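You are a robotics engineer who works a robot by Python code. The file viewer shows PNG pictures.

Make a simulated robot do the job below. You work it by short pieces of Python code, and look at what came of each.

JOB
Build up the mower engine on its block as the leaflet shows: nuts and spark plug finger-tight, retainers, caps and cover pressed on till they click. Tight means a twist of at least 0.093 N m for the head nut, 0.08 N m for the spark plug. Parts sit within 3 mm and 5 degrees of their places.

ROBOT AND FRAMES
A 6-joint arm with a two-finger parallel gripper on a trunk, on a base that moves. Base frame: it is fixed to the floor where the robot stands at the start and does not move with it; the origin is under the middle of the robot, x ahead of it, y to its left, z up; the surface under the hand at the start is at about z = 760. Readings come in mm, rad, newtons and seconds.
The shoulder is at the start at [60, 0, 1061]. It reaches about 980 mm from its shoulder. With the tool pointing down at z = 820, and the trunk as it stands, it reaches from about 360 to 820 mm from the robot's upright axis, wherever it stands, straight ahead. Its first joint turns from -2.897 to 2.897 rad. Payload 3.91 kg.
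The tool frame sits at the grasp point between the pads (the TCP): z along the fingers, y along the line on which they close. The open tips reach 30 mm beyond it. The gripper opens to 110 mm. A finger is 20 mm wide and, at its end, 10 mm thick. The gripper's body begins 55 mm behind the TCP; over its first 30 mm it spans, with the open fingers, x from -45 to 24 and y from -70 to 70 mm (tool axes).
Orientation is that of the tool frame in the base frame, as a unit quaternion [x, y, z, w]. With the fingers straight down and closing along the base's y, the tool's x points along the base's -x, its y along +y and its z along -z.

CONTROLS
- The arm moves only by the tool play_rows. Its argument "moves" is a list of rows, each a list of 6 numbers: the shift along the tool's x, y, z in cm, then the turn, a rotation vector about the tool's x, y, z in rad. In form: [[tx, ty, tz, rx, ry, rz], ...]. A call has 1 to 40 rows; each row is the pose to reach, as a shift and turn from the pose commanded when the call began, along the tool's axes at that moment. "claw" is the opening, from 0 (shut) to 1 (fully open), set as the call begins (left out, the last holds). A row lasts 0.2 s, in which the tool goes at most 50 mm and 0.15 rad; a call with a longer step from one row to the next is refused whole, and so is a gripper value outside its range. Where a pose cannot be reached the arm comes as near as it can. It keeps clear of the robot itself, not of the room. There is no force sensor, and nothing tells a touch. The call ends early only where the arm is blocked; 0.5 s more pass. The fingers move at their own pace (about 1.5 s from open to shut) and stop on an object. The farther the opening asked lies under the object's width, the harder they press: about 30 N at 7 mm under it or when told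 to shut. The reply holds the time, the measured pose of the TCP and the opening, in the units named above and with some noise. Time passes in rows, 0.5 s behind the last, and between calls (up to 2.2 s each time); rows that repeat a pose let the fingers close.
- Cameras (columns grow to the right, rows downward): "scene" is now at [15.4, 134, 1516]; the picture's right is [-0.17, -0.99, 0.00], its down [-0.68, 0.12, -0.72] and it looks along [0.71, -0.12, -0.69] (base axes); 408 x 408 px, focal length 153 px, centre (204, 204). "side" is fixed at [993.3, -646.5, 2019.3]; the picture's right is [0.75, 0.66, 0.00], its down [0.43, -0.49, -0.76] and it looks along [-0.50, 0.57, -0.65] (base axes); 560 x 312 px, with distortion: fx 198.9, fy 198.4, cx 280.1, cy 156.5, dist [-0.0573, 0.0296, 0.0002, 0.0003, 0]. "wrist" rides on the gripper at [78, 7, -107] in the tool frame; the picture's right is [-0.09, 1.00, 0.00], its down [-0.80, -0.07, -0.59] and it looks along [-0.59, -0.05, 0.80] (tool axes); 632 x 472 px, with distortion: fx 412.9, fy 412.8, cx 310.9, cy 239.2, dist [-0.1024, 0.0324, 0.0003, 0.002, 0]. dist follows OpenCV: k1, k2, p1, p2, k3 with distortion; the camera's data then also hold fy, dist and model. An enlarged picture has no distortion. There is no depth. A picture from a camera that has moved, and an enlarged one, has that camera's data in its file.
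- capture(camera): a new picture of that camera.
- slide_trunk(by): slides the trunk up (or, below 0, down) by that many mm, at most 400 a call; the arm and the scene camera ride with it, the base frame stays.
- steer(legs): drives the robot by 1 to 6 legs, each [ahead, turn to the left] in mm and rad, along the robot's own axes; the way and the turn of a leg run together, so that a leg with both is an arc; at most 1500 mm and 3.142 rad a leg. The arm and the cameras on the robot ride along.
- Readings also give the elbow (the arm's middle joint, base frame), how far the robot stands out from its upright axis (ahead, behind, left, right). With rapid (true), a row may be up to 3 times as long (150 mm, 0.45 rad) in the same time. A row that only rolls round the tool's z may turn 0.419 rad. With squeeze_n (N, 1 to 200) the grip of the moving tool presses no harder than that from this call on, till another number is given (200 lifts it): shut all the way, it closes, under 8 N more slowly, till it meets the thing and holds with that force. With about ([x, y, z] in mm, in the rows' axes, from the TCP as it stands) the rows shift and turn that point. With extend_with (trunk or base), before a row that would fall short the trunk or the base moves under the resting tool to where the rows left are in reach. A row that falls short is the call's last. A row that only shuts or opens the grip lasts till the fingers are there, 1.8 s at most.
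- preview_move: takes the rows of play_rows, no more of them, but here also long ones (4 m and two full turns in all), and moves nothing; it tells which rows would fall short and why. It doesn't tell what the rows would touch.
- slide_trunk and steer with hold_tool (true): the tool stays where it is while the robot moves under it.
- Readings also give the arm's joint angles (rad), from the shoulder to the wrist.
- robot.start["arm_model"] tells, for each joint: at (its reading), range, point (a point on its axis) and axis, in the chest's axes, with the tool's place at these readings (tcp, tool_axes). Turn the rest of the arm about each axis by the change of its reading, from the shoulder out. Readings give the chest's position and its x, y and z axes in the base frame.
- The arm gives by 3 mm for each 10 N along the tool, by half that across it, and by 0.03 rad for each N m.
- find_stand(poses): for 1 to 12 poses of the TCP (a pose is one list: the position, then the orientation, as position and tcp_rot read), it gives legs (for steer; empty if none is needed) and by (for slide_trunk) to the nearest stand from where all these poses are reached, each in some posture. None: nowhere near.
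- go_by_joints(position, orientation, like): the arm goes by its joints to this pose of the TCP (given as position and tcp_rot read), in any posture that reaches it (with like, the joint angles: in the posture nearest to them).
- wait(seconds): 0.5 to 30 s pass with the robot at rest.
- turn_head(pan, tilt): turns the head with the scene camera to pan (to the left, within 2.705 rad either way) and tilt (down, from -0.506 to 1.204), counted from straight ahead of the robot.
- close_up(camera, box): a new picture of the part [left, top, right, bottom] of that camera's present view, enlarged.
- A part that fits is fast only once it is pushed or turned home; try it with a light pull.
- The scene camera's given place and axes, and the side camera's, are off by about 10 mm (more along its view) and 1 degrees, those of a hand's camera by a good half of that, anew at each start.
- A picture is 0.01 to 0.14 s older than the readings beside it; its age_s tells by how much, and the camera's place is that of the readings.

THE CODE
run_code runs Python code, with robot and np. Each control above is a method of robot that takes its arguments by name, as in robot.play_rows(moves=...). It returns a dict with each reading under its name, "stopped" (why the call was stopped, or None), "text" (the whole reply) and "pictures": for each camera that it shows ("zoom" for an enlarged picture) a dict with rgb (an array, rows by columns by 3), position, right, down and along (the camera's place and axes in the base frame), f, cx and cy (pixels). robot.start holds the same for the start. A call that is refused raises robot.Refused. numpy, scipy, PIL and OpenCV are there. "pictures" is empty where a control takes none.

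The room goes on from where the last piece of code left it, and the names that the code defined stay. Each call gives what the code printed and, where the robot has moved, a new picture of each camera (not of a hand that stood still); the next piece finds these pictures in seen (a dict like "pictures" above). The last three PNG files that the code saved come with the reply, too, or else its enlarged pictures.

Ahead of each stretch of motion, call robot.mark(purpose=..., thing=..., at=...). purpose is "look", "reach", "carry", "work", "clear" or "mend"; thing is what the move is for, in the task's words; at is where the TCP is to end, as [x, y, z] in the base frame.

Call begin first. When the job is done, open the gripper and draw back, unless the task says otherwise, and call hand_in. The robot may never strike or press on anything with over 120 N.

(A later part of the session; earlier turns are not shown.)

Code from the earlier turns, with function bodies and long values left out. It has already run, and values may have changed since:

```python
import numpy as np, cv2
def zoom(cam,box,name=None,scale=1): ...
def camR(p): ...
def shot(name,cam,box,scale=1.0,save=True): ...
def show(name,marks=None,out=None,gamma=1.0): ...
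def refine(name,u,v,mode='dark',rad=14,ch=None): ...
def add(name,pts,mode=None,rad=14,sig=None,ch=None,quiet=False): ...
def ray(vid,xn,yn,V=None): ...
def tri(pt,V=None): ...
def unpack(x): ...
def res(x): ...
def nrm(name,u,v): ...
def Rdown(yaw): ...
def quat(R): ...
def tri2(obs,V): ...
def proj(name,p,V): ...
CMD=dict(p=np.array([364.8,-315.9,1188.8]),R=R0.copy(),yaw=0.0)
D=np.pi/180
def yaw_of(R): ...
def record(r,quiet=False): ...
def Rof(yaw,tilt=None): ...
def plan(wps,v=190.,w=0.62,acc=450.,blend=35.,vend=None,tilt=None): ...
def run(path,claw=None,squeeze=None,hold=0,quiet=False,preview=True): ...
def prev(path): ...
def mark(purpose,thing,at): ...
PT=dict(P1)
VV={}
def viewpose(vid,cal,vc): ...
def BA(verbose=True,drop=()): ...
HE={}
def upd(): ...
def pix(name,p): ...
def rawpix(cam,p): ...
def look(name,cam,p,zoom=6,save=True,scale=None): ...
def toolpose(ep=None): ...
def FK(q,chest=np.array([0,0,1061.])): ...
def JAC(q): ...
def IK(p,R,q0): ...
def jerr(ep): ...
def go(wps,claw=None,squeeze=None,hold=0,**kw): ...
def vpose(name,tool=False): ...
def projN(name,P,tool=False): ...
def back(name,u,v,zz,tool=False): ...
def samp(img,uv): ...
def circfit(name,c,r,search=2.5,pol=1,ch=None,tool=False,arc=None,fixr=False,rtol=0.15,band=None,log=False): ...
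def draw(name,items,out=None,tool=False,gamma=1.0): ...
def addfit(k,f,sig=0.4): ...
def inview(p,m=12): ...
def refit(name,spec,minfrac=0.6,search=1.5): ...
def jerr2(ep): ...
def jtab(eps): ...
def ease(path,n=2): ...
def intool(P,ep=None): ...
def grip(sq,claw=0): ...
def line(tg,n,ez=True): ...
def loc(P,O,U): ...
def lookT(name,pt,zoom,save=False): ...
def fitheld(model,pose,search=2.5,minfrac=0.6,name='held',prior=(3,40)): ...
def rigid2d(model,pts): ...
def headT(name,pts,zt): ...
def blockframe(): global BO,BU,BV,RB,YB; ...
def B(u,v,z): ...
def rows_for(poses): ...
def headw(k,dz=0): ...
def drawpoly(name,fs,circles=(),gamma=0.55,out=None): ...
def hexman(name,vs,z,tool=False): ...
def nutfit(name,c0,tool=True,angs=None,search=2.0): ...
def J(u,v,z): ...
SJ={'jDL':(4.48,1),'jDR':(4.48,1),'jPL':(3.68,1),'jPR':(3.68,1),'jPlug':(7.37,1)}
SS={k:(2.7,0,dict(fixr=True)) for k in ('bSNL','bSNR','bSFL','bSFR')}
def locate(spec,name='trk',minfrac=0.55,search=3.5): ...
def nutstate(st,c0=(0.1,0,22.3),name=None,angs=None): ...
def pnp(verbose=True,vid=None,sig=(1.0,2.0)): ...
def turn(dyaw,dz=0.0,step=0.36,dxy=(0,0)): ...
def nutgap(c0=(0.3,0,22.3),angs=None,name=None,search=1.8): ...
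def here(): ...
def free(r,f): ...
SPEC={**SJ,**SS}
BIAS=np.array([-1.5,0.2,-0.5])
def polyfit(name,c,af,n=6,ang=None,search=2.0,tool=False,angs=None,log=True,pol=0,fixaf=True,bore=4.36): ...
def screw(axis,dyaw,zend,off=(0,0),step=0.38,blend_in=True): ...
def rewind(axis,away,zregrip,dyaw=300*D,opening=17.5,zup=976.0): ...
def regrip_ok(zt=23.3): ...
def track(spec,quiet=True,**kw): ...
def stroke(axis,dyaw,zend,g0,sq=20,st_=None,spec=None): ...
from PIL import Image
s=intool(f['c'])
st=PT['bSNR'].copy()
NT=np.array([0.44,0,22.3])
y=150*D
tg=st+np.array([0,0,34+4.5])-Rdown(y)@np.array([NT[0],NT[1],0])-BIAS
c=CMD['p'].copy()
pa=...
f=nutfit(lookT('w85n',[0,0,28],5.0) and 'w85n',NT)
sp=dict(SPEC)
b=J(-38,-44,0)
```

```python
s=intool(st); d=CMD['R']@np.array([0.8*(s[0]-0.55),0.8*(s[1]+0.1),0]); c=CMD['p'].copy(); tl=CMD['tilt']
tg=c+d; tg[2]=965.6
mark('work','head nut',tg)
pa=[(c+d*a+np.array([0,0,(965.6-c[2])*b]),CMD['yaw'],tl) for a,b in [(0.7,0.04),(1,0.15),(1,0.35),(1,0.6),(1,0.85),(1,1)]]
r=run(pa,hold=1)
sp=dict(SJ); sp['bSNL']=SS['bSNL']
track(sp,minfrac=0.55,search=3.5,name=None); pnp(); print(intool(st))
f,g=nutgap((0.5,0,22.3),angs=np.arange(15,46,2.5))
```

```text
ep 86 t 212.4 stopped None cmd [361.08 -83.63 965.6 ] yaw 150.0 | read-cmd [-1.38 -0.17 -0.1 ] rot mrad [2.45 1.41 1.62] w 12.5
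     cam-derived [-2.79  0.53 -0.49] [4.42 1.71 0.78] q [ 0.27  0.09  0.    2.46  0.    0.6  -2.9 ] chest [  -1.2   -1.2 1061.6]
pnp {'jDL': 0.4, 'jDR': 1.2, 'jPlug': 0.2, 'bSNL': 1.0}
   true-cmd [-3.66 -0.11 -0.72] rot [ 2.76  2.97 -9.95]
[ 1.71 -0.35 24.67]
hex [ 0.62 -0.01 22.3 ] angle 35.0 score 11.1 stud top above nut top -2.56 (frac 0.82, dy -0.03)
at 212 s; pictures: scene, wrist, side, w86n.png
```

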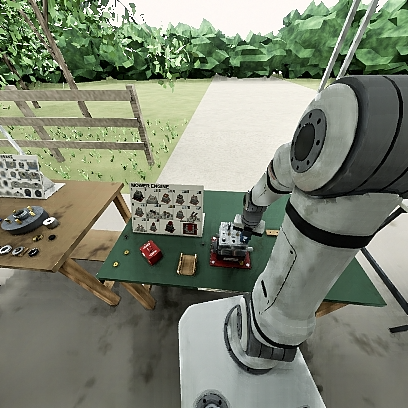

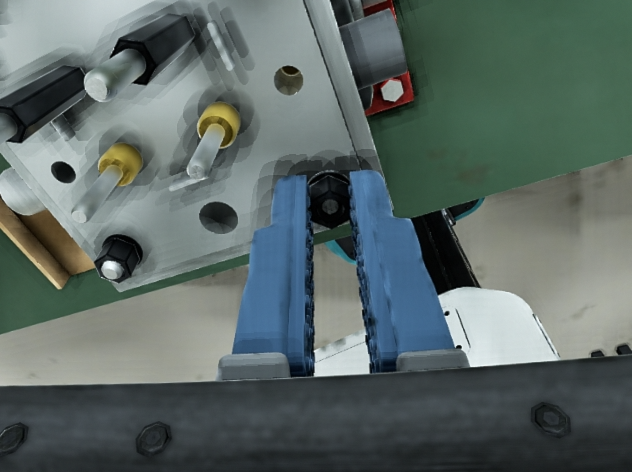

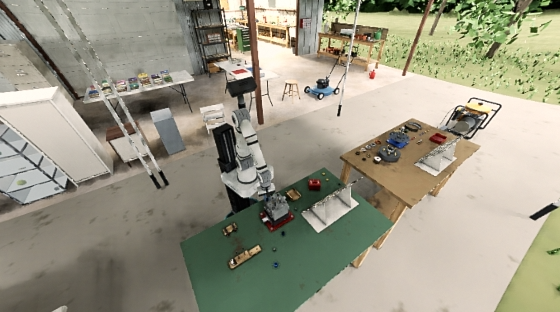

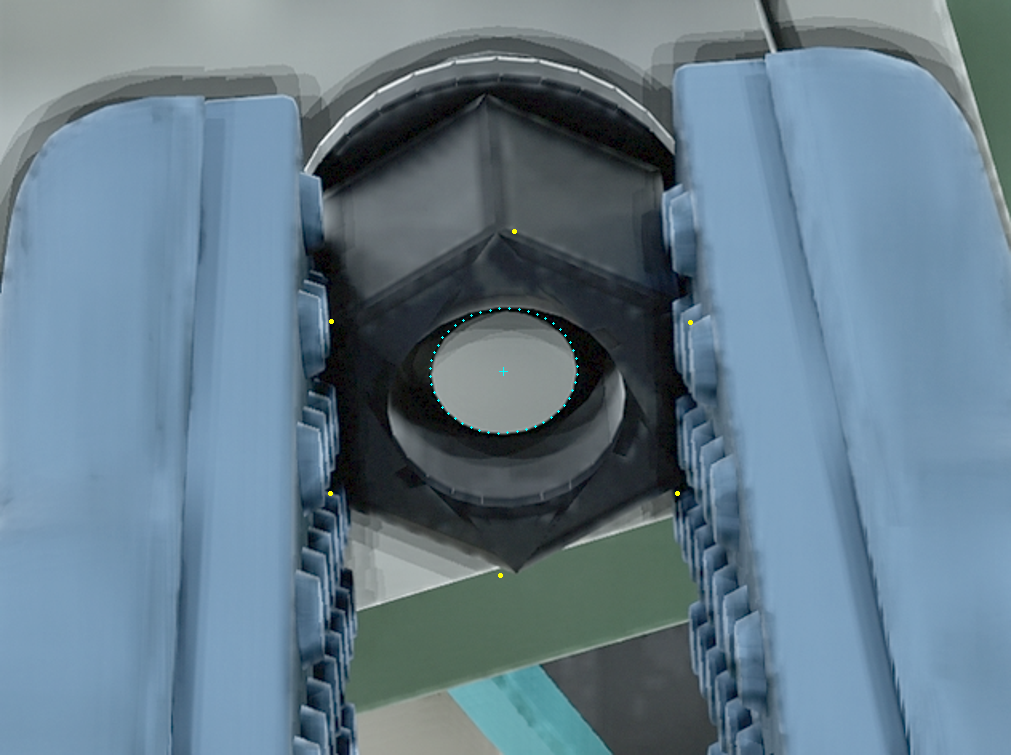

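```python
AX=np.array([360.9,-84.2,940.]); SP3=sp
c=CMD['p'].copy(); CMD0=c.copy()
mark('work','head nut',[AX[0],AX[1],963.5])
pa=screw(AX,-333*D,963.4,off=(0.55,0))
# reach the thread start in the first row
pa=[(p_-np.array([0,0,max(0,0.9*(1-i/(len(pa)-1)))]),y_,t_) for i,(p_,y_,t_) in enumerate(pa)]
print(len(pa),prev(pa))
r=run(pa,hold=1)
f,g=nutgap((0.5,0,22.3),angs=np.arange(15,46,2.5))
track(SP3,minfrac=0.55,search=3.5,name=None); pnp(); print(intool(st))
```

```text
17 every row is in reach
ep 87 t 216.2 stopped None cmd [360.35 -84.17 963.4 ] yaw -183.0 | read-cmd [-1.35  1.47  1.  ] rot mrad [-1.89  4.05  4.37] w 12.5
     cam-derived [-2.43 -0.78  0.82] [-0.54  2.88  3.41] q [ 0.27  0.09  0.    2.46 -0.01  0.59  2.92] chest [  -1.1   -1.2 1061.6]
hex [ 0.89 -0.04 22.3 ] angle 29.6 score 11.3 stud top above nut top -0.74 (frac 1.00, dy 0.00)
pnp {'jDL': 0.6, 'jDR': 0.9, 'jPlug': 0.4, 'bSNL': 0.2}
   true-cmd [-3.25  0.28 -0.04] rot [0.53 2.99 7.16]
[ 1.97  0.26 23.15]
at 216 s; pictures: scene, wrist, side, w87n.png
```

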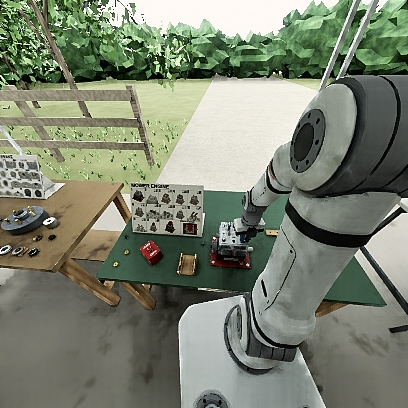

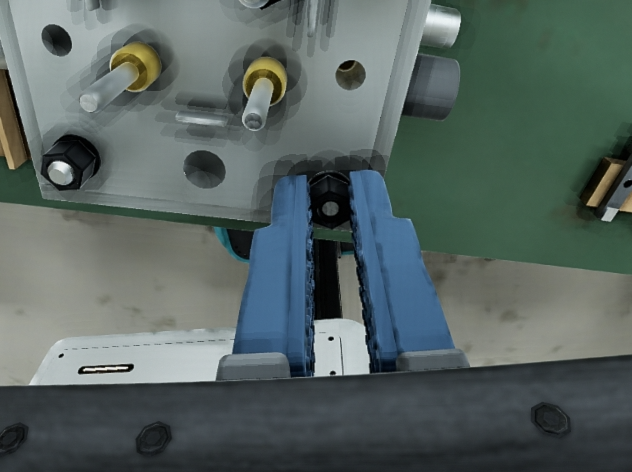

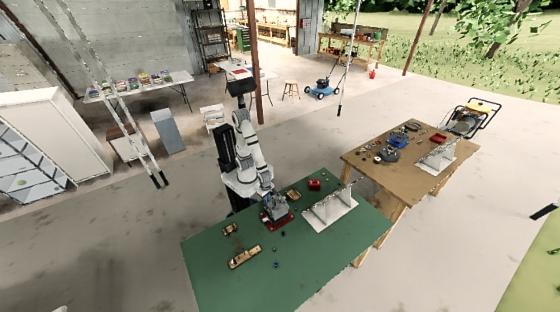

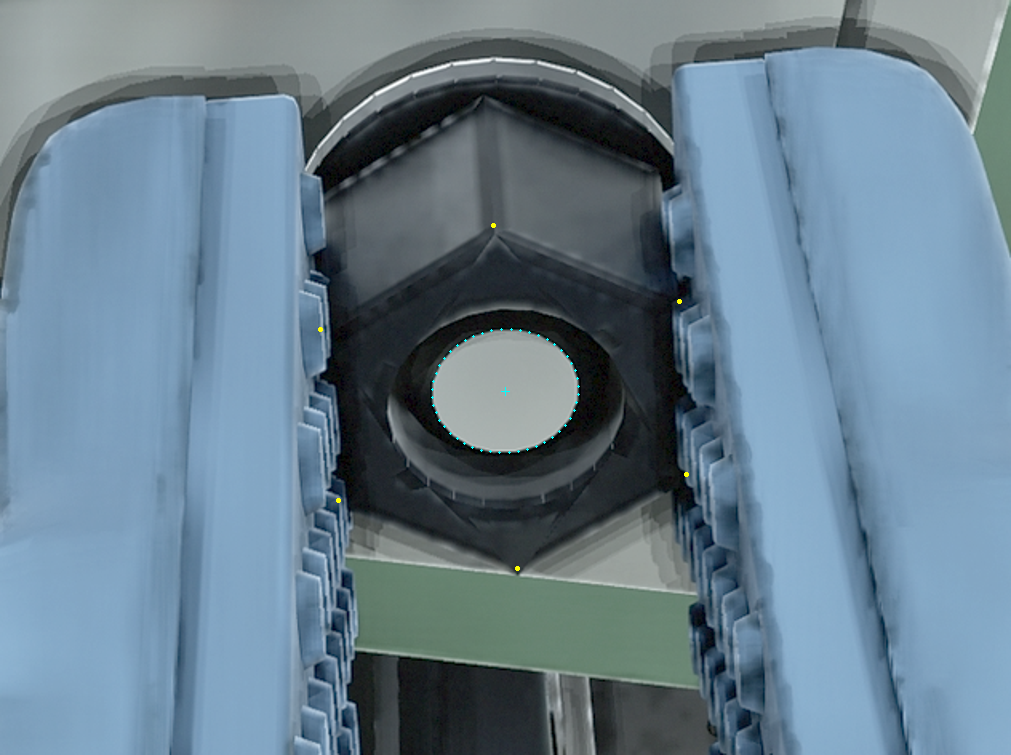

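```python
st=np.array([358.2,-84.3,940.21]); g=-0.78; tot=333
zs=[963.9,962.9,961.9,960.9,960.1]
mark('work','head nut',[AX[0],AX[1],961])
for i in range(3):
    r=run([here()]+turn(300*D,zs[i]-CMD['p'][2],step=0.40),claw=21,quiet=True)
    ok,g=stroke(AX,-300*D,zs[i+1],g,20,st_=st,spec=SP3); tot+=300
    print(tot,ok,g)
    if not ok: break
```

```text
hex [-0.35  0.23 22.26] angle 29.3 score 12.7 stud top above nut top -0.73 (frac 1.00, dy -0.00)
  stud in tool [-0.35  0.23 23.04] tips over head 7.7
hex [-0.35 -0.1  22.26] angle 29.3 score 10.1 stud top above nut top 0.30 (frac 0.91, dy 0.04)
  ep 89 w 12.6 read-cmd [-0.18  0.01 -0.9 ] stopped None
633 True 0.2999715305600077
hex [-0.9   1.21 22.95] angle 29.1 score 11.7 stud top above nut top 0.33 (frac 0.84, dy 0.02)
  stud in tool [-0.9   1.21 22.65] tips over head 7.4
hex [-1.5   0.21 22.95] angle 30.0 score 9.5 stud top above nut top 1.14 (frac 0.95, dy -0.27)
  ep 91 w 12.6 read-cmd [-0.72 -0.06 -0.9 ] stopped None
933 True 1.1410736695092716
hex [ 0.26  1.57 21.57] angle 30.7 score 11.7 stud top above nut top 1.34 (frac 0.95, dy 0.02)
  stud in tool [ 0.26  1.57 20.42] tips over head 5.1
hex [ 0.26 -0.06 21.57] angle 29.7 score 11.1 stud top above nut top 2.35 (frac 0.97, dy 0.04)
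  ep 93 w 12.7 read-cmd [ 0.21  0.69 -1.7 ] stopped None
1233 True 2.34771205469119
at 242 s; pictures: scene, wrist, side, w91n.png, tmpn.png, w93n.png
```

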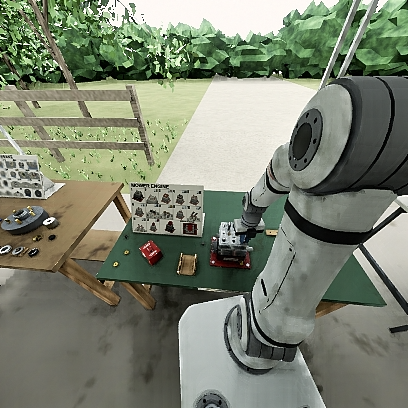

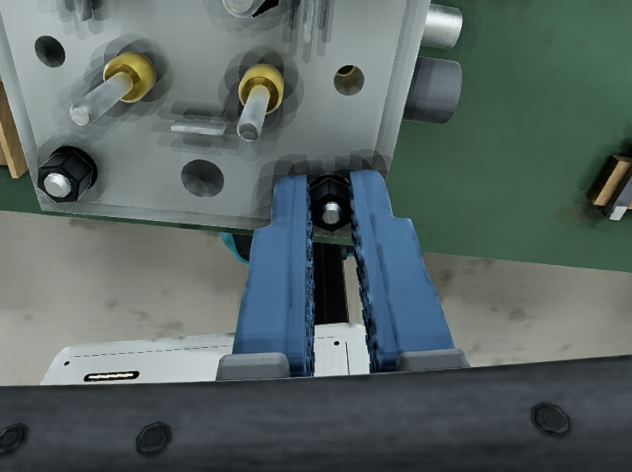

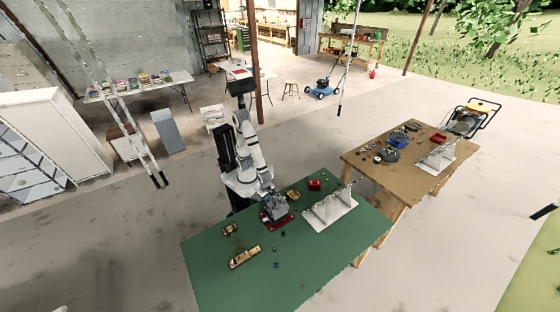

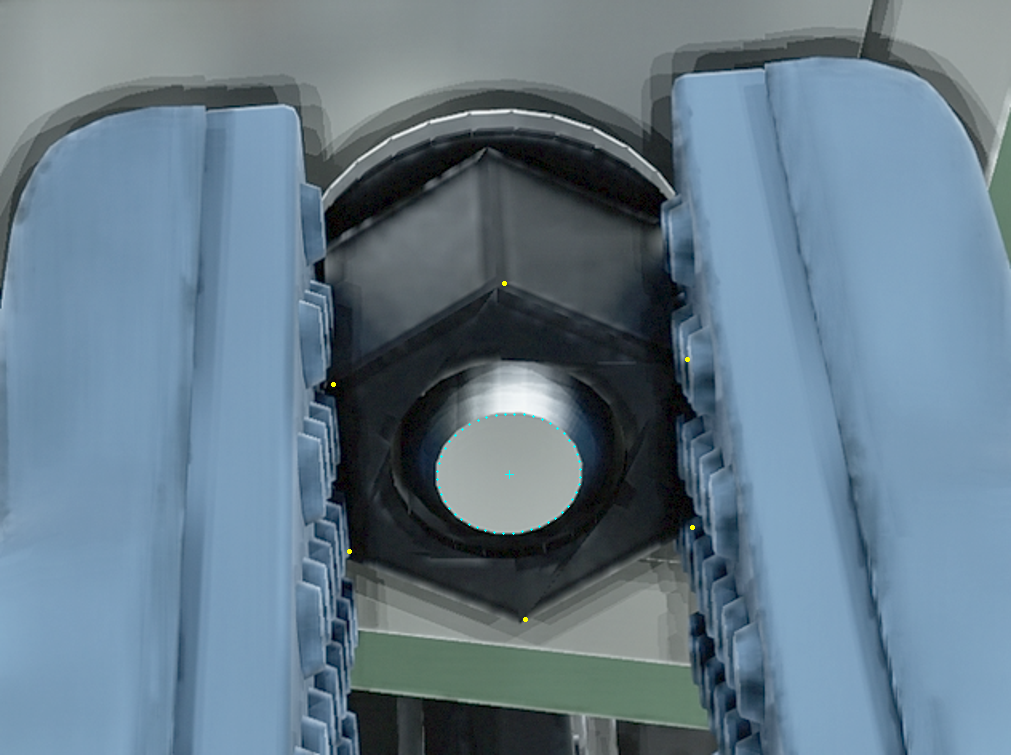

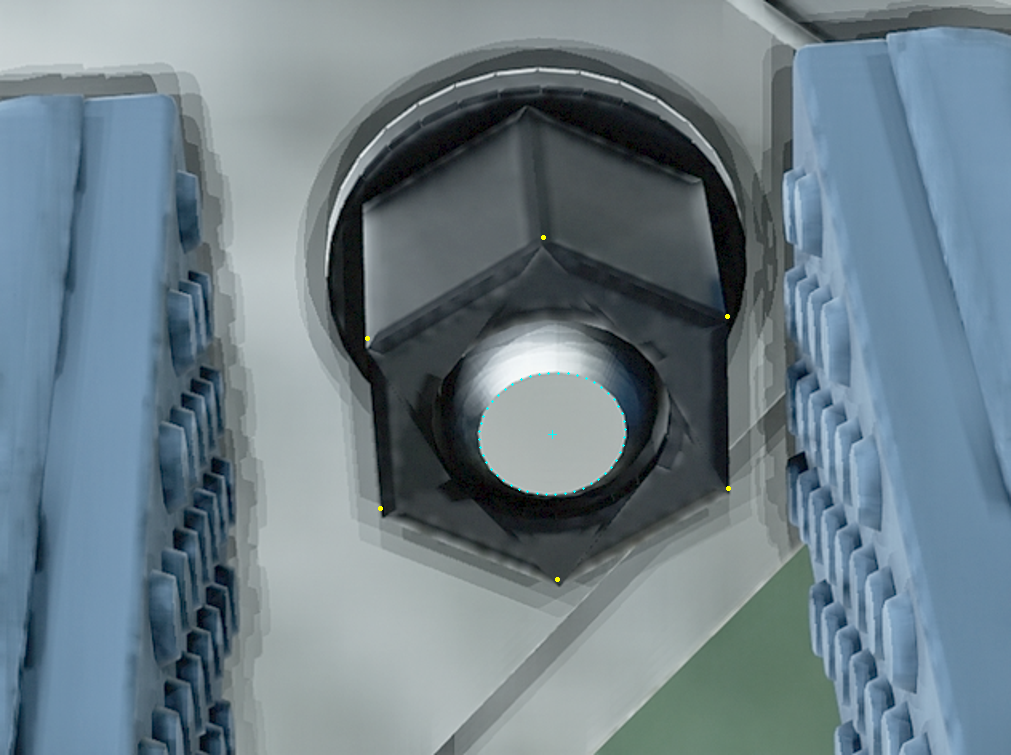

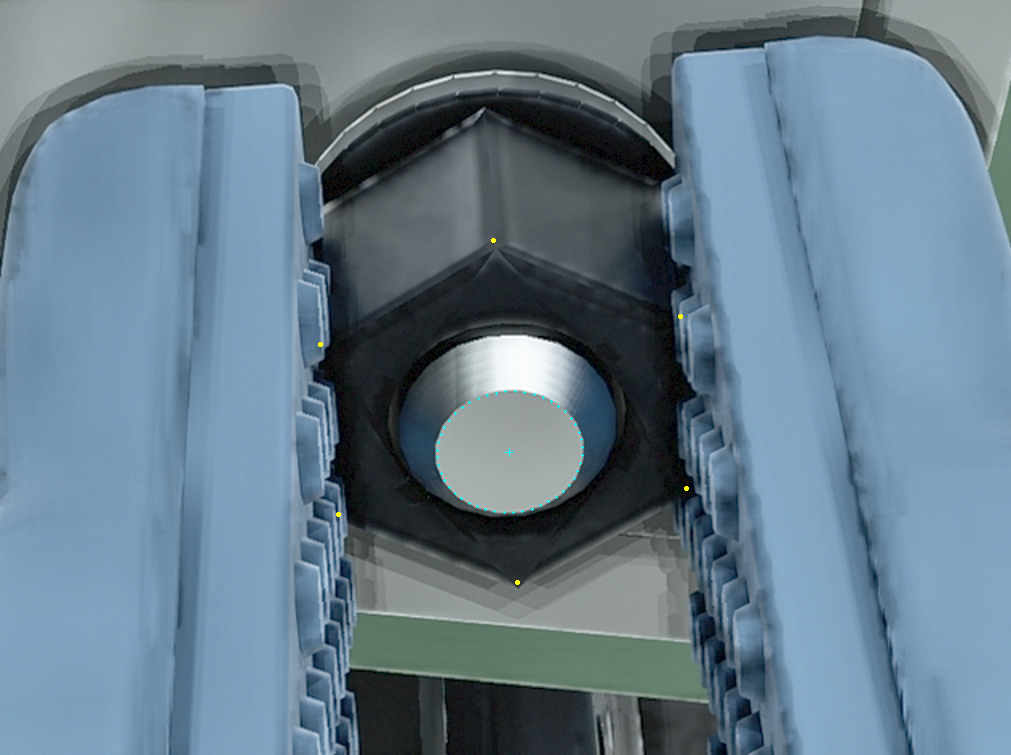

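```python
AX=np.array([360.2,-84.5,940.])
r=run([here()]+turn(300*D,0.3,step=0.40,dxy=(-0.6,-0.3)),claw=21,quiet=True)
track(SP3,minfrac=0.55,search=3.5,name=None); pnp(False); s=intool(st); zt=s[2]+g
f,_=nutgap((s[0],0,zt),angs=np.arange(15,46,2.5),search=2.5,name='tmpn'); s[:2]=f['c'][:2]; print(s)
assert abs(s[1])<2.1 and abs(s[0])<2.5 and abs(f['th']/D%60-30)<8
pa=screw(AX,-230*D,CMD['p'][2]-0.7,off=(s[0]*0.8,0),step=0.34)
r=run([here()]+ease(pa,1),claw=0,squeeze=24,hold=1)
f,g=nutgap((s[0],0,zt),angs=np.arange(0,60,2.5),search=2.0)
```

```text
hex [-0.54  0.29 23.68] angle 29.5 score 13.1 stud top above nut top 2.46 (frac 0.95, dy 0.01)
[-0.54  0.29 21.34]
ep 95 t 249.1 stopped None cmd [360.37 -84.1  960.5 ] yaw -113.0 | read-cmd [-0.17  1.8   0.4 ] rot mrad [ 2.77 -0.56  4.42] w 12.9
     cam-derived [-2.67 -1.15  0.26] [ 3.27 -0.34  2.78] q [0.27 0.1  0.   2.46 0.01 0.58 1.69] chest [  -1.1   -1.3 1061.6]
hex [-0.18 -0.09 23.68] angle 26.0 score 11.0 stud top above nut top 3.26 (frac 0.64, dy 0.05)
at 249 s; pictures: scene, wrist, side, tmpn.png, w95n.png
```

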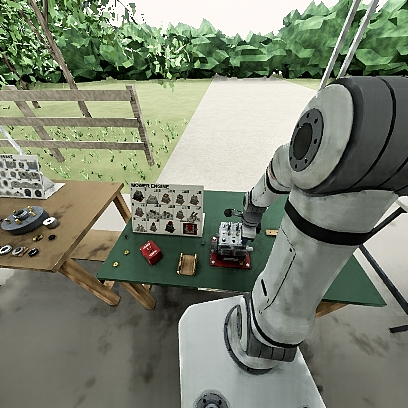

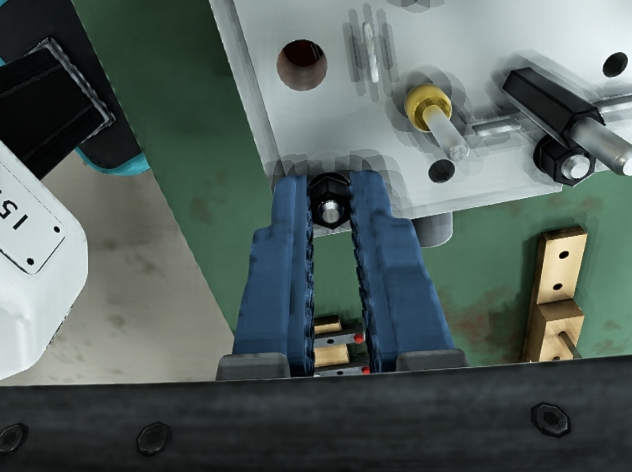

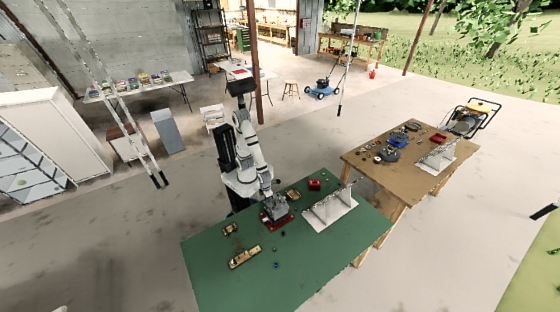

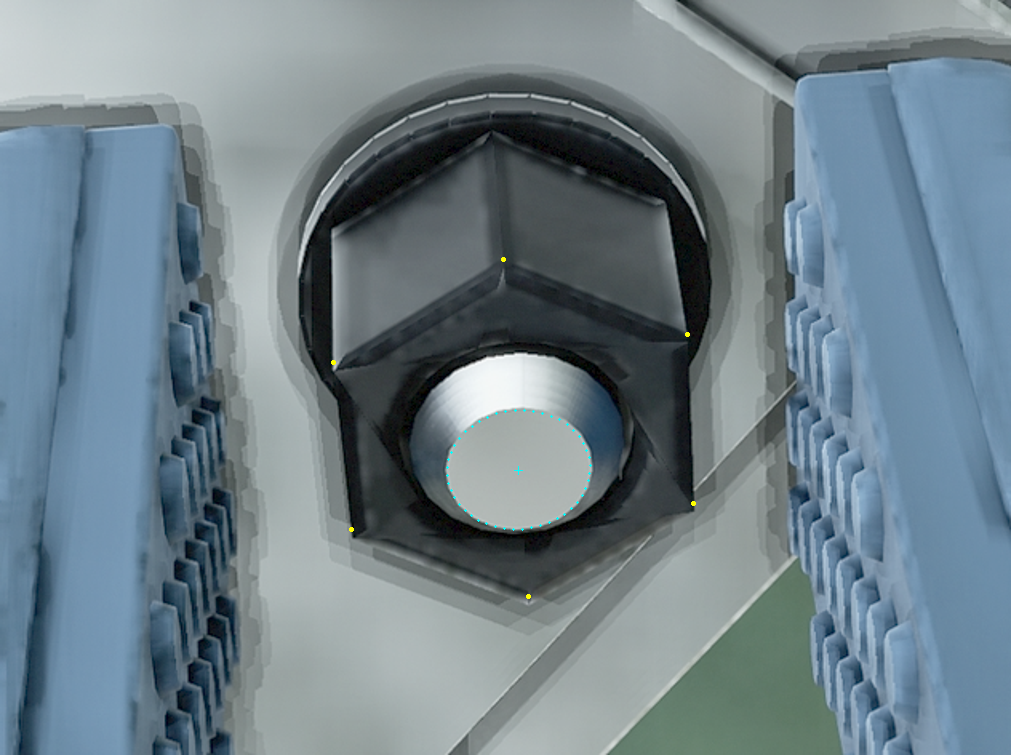

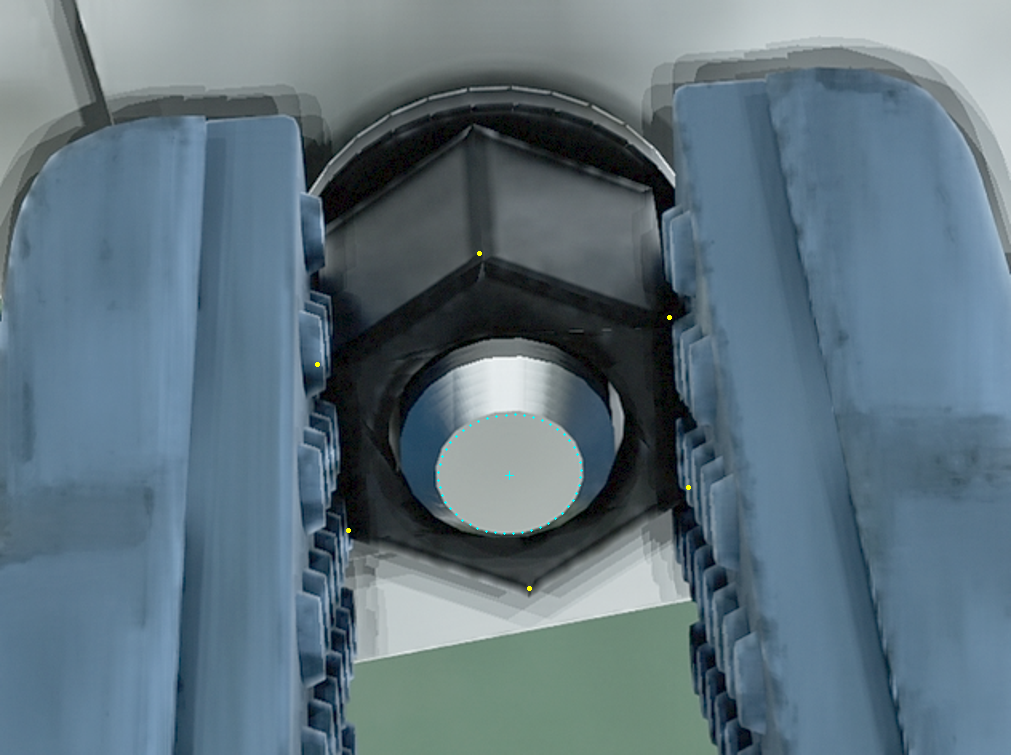

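```python
r=run(screw(AX,-12*D,CMD['p'][2],off=(-0.4,0),step=0.2),hold=1)
f,g=nutgap((s[0],0,zt),angs=np.arange(0,60,2.5),search=2.0)
look('s96n','scene',[607,518,772],6); look('d96n','side',[607,518,772],6)
```

```text
ep 96 t 250.2 stopped None cmd [360.43 -84.17 960.5 ] yaw -125.0 | read-cmd [-0.73 -0.13 -0.4 ] rot mrad [ 2.7  -0.85  0.46] w 13.5
     cam-derived [-2.94 -1.2  -0.06] [ 0.74 -2.2   2.36] q [0.27 0.1  0.   2.46 0.   0.58 1.9 ] chest [  -1.1   -1.3 1061.6]
hex [ 0.75 -0.09 23.68] angle 16.0 score 11.9 stud top above nut top 3.24 (frac 0.66, dy 0.03)
at 250 s; pictures: scene, wrist, side, w96n.png, s96n.png, d96n.png
```

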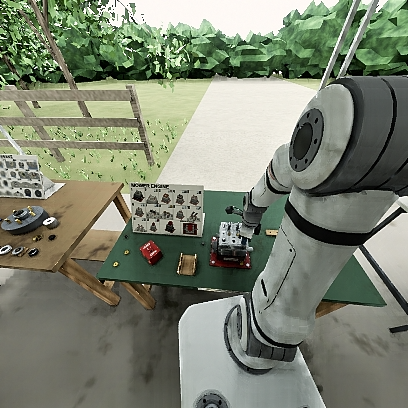

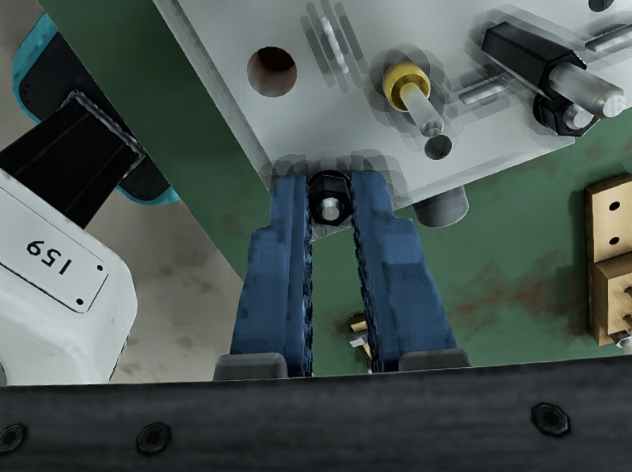

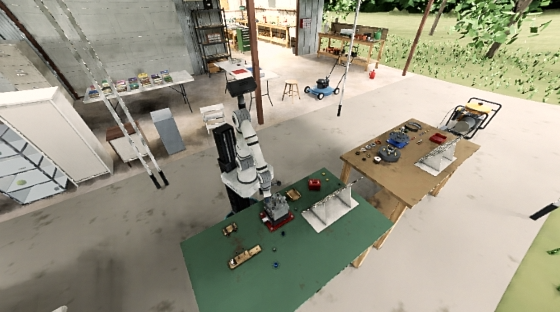

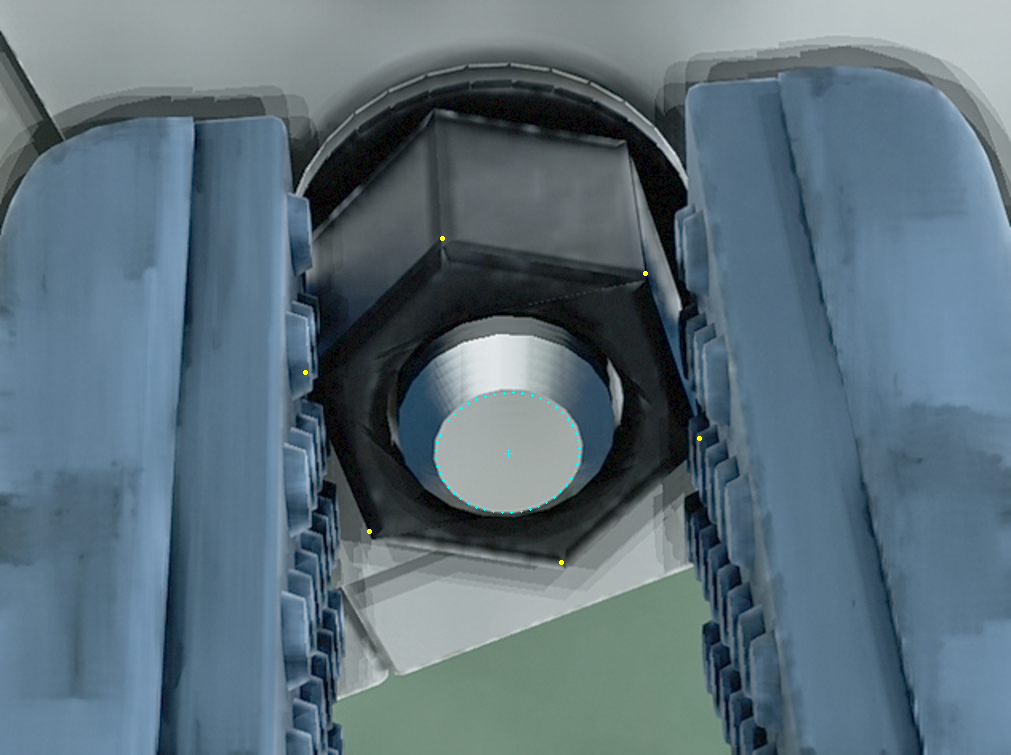

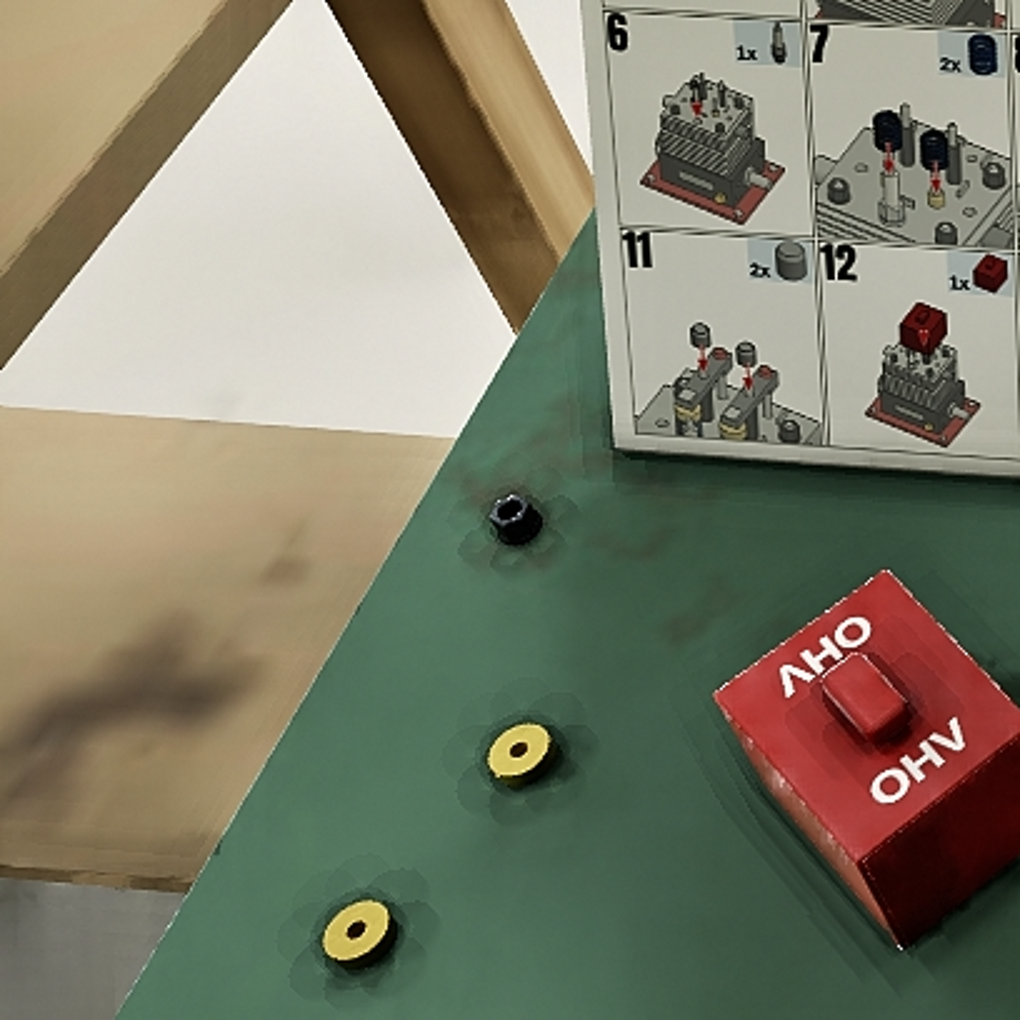

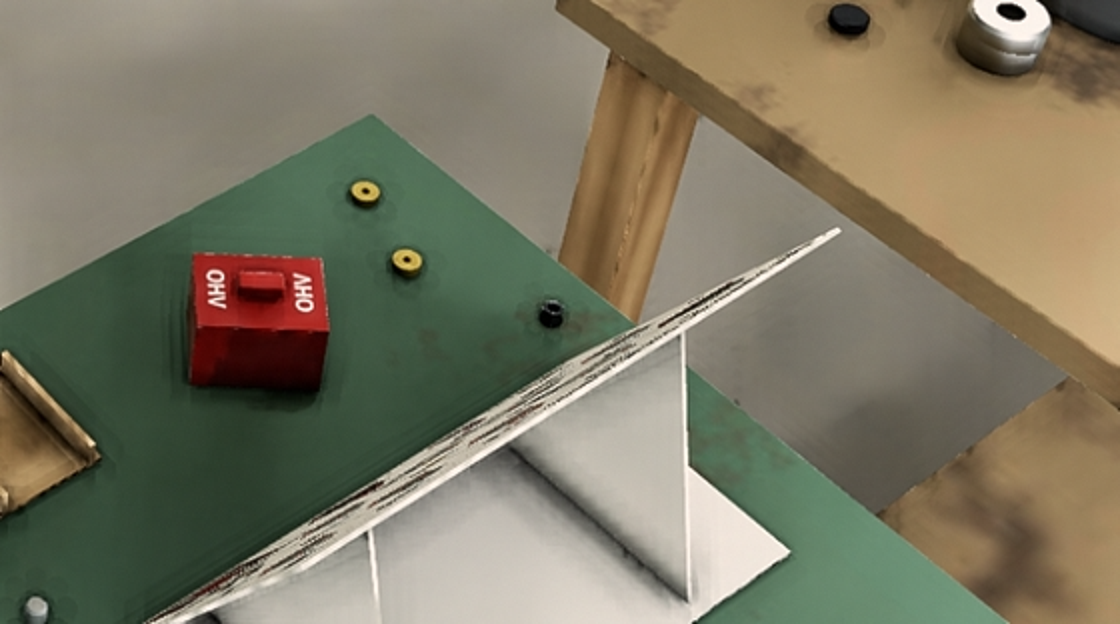

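```python
upd()
print(tri2([('s96n',511,510),('d96n',553,307)],VV), back('s96n',511,510,771.5), back('d96n',553,307,771.5))
im=Image.open('s96n.png').crop((470,470,560,560)).resize((900,900),Image.BICUBIC); im=im.point(lambda v:255*(v/255)**0.6); im.save('c.png')
f=polyfit('s96n',back('s96n',511,510,771.5),13.0,search=1.5); print(f)
```

```text
(array([606.59, 517.61, 772.76]), [0.36, 0.36]) [607.33 517.86 771.5 ] [606.24 519.25 771.5 ]
{'c': array([606.29, 516.39, 771.5 ]), 'th': np.float64(0.82547975555021), 'af': 13.0, 'n': 6, 'score': np.float64(16.705618034383726), 'name': 's96n', 'tool': False, 'r': 6.5}
at 250 s; pictures: c.png
```

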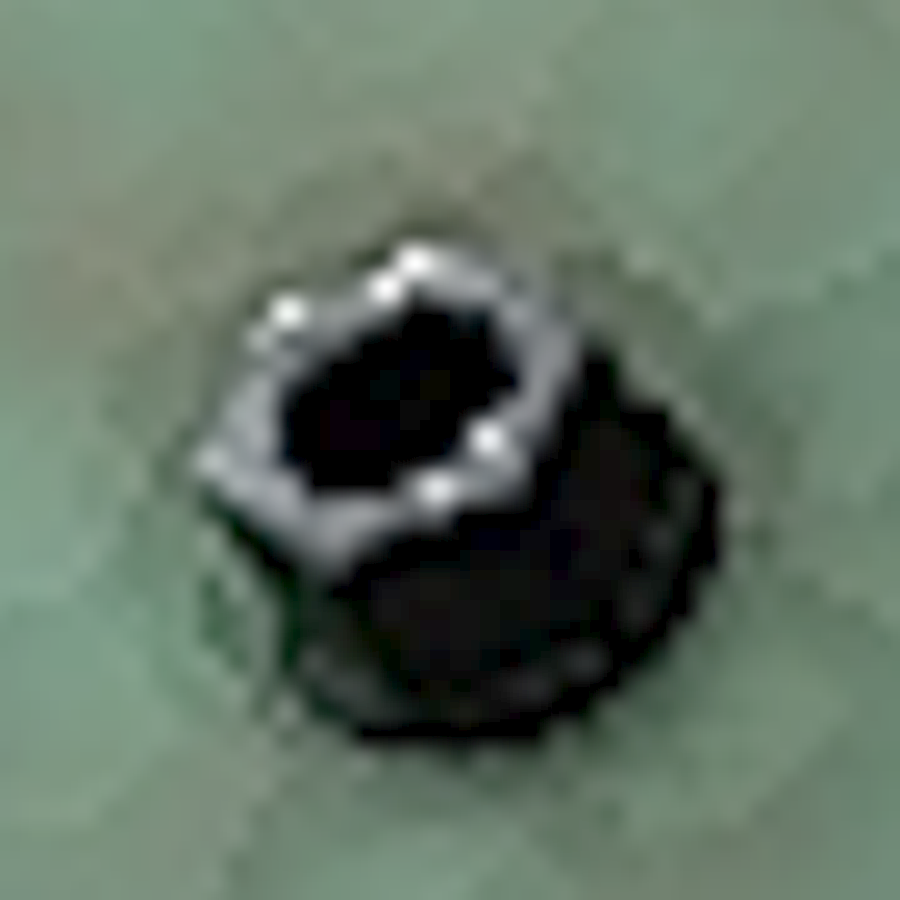

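```python
vs=[(470+u/10,470+v/10) for u,v in [(195,465),(265,315),(430,240),(590,340),(525,490),(335,570)]]
c_,th,af=hexman('s96n',vs,771.5); print(c_,th/D,af)
c=CMD['p'].copy(); yN=(th/D-90)%60; print(yN)
tg=np.array([607.0,517.8,840])-BIAS
pa=[here()]+ease(plan([([c[0],c[1],1040],None),([420,150,1040],-60*D),([545,480,930],yN*D),([tg[0],tg[1],880],yN*D),(tg,yN*D)],blend=[25,100,60,20],w=0.70,v=220),2)
print(len(pa),prev(pa))
for p_,y_,t_ in pa: print(p_,round(y_/D))
```

```text
[607.33 518.61 771.5 ] 19.74666910456933 13.196136697995078
49.746669104569335
32 every row is in reach
[360.43 -84.17 960.5 ] -125
[360.43 -84.17 968.9 ] -125
[360.43 -84.17 994.08] -125
[ 361.91  -78.36 1032.7 ] -123
[ 369.01  -50.45 1040.  ] -116
[ 376.11  -22.54 1040.  ] -108
[ 383.21    5.37 1040.  ] -100
[ 390.31   33.28 1040.  ] -92
[ 397.41   61.19 1040.  ] -85
[ 404.51   89.1  1040.  ] -77
[ 411.84  116.39 1038.96] -69
[ 419.7   142.26 1035.53] -61
[ 427.9   167.22 1030.56] -54
[ 436.34  191.56 1024.55] -46
[ 444.95  215.42 1017.74] -38
[ 453.69  238.92 1010.33] -30
[ 462.51  262.23 1002.59] -23
[471.34 285.53 994.82] -15
[480.16 308.82 987.06] -7
[488.98 332.12 979.29] 1
[497.81 355.41 971.53] 8
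[506.63 378.71 963.76] 16
[515.46 402.   956.  ] 24
[524.31 425.32 948.21] 32
[535.17 449.82 938.84] 39
[553.51 478.31 923.6 ] 47
[581.16 501.41 901.5 ] 50
[605.41 515.77 873.46] 50
[608.65 517.67 851.24] 50
[608.37 517.54 842.5 ] 50
[608.49 517.59 840.62] 50
[608.5 517.6 840.5] 50
at 250 s; pictures: scene, wrist, side
```

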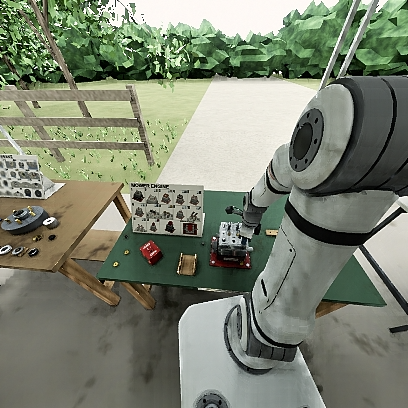

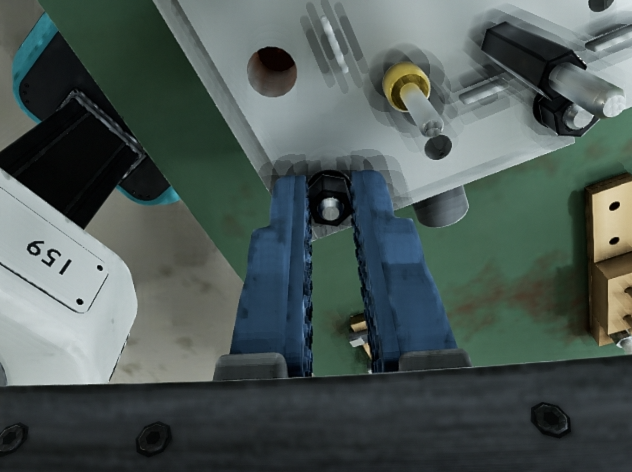

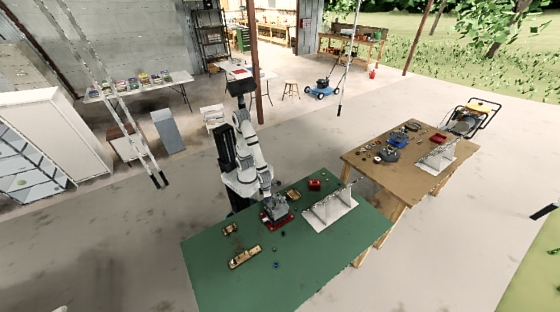

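```python
yN=-10.3
tg=np.array([607.0,517.8,838])-BIAS
pa=[here()]+ease(plan([([c[0],c[1],1040],None),([420,150,1040],-75*D),([545,480,930],-14*D),([tg[0],tg[1],880],yN*D),(tg,yN*D)],blend=[25,100,60,20],w=0.70,v=220),2)
t_=prev(pa); print(len(pa),t_); assert 'every row' in t_
mark('reach','head nut',tg)
r=run(pa,claw=22,hold=1)
look('w97c','wrist',[607,518,771.5],6)
```

```text
25 every row is in reach
ep 97 t 255.8 stopped None cmd [608.5 517.6 838.5] yaw -10.3 | read-cmd [ 1.2 -0.2 -0.5] rot mrad [-2.17 -1.81 -2.46] w 22.6
     cam-derived [-0.08 -0.81 -1.22] [-2.52 -1.73  1.29] q [-0.76  1.28  0.    0.65 -0.    1.21  0.94] chest [  -0.8   -1.2 1061.6]
at 256 s; pictures: scene, wrist, side, w97c.png
```

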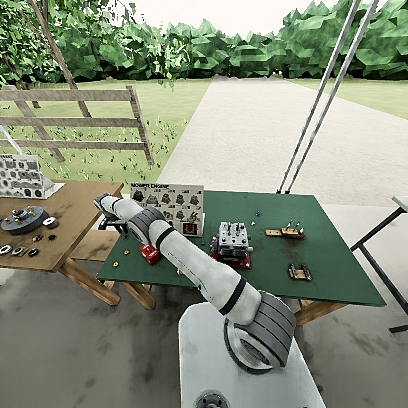

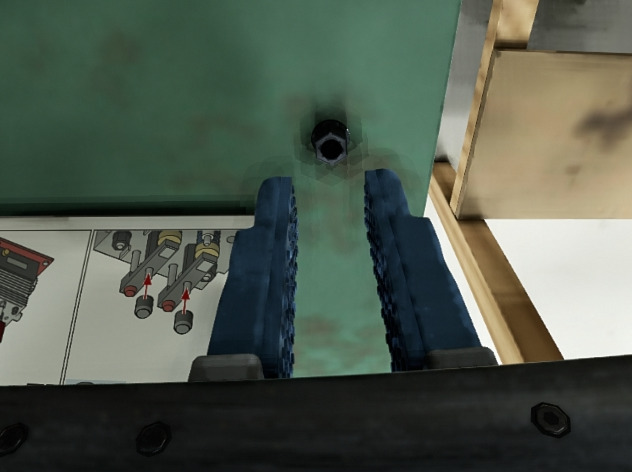

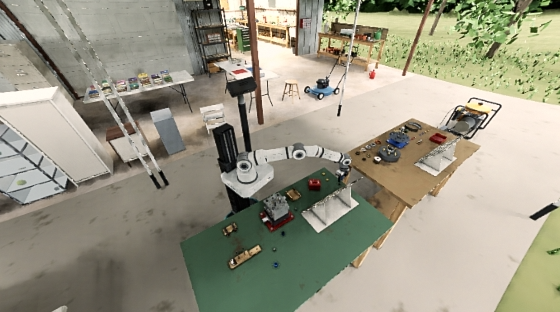

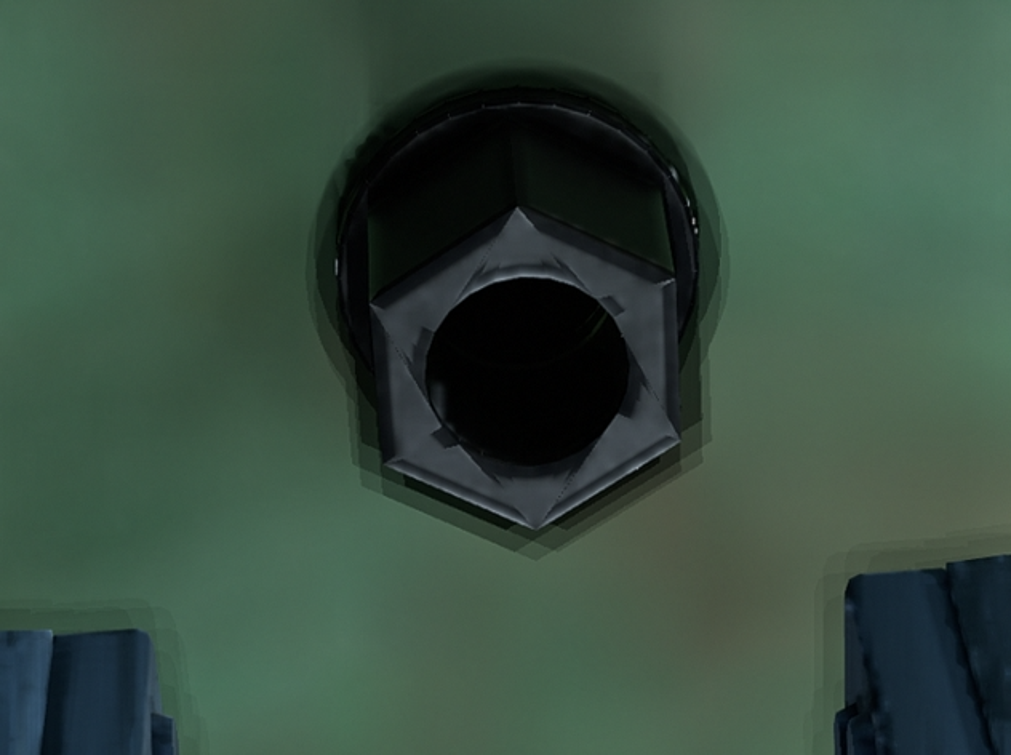

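```python
vs=[(370,303),(518,205),(675,278),(681,441),(536,532),(383,464)]
for z in (62,64,66,68): print(z,hexman('w97c',vs,z,tool=True))
c_,th,af=hexman('w97c',vs,65,tool=True); zt=HE['t'][2]+(65-HE['t'][2])*13/af; c_,th,af=hexman('w97c',vs,zt,tool=True); print(c_,th/D%60,af, CMD['p'][2]-zt)
shot('w97l','wrist',[80,215,260,350],1.6)
```

```text
62 (array([ 3.82,  2.  , 62.  ]), np.float64(0.523288146172544), np.float64(12.659075082226545))
64 (array([ 2.9 ,  2.04, 64.  ]), np.float64(0.5232881461725439), np.float64(12.826012138529489))
66 (array([ 1.98,  2.07, 66.  ]), np.float64(0.523288146172544), np.float64(12.992949194832436))
68 (array([ 1.07,  2.11, 68.  ]), np.float64(0.5232881461725439), np.float64(13.159886251135388))
[ 1.95  2.07 66.08] 29.982202244911676 12.999999999999995 772.4155273811136
at 256 s; pictures: w97l.png
```

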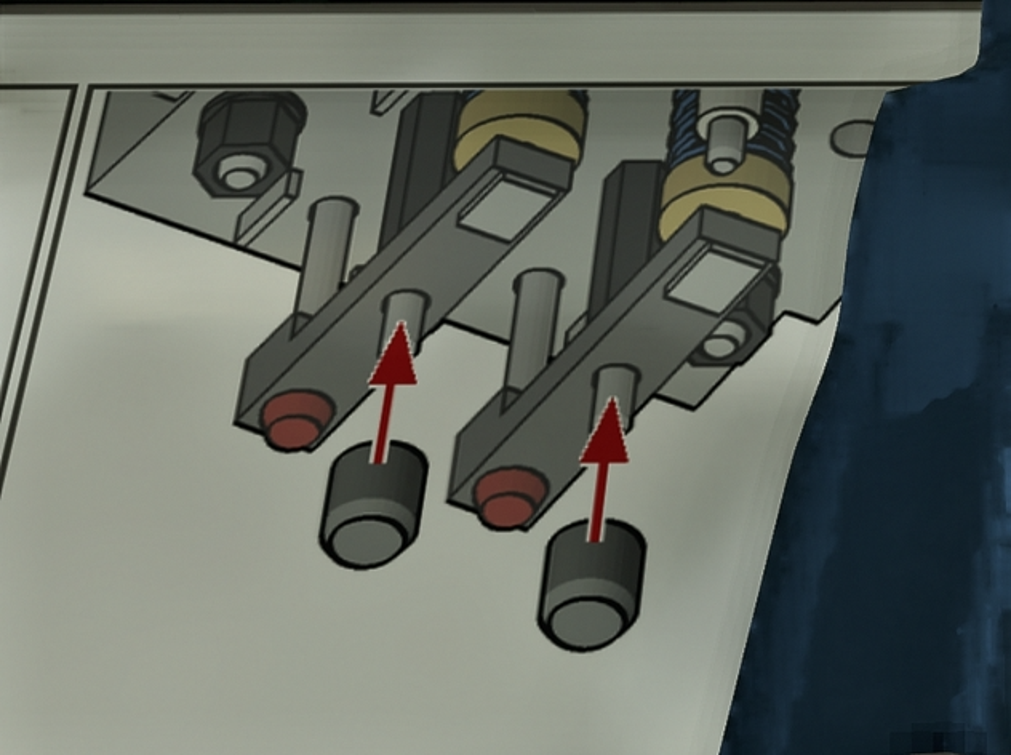

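```python
tg=CMD['p']+CMD['R']@np.array([0.85*c_[0],0.85*c_[1],c_[2]-23.4])
mark('reach','head nut',tg)
r=run(ease(plan([(tg,None)],v=120),2))
r=grip(20)
f=nutfit(lookT('w99n',[0,0,25],5.5) and 'w99n',(0,0,23.4)); print(f['c'],f['th']/D%60,f['af']); drawpoly('w99n',[f])
```

```text
ep 98 t 257.2 stopped None cmd [607.19 519.63 795.82] yaw -10.3 | read-cmd [-0.69  0.07  0.88] rot mrad [-2.17 -1.81 -2.46] w 22.6
     cam-derived [-1.76 -0.03  1.21] [-2.47 -2.32 -1.31] q [-0.76  1.35  0.    0.62 -0.    1.17  0.94] chest [  -0.8   -1.2 1061.6]
ep 99 t 258.1 stopped None cmd [607.19 519.63 795.82] yaw -10.3 | read-cmd [-0.49  0.27  0.68] rot mrad [-2.17 -1.81 -2.46] w 12.5
     cam-derived [-1.47  0.18  1.  ] [-2.45 -2.19 -1.3 ] q [-0.76  1.36  0.    0.61 -0.    1.18  0.94] chest [  -0.8   -1.2 1061.6]
[-0.53 -0.07 23.4 ] 29.420868120117944 12.863029652186551
at 258 s; pictures: scene, wrist, side, w99n.png
```

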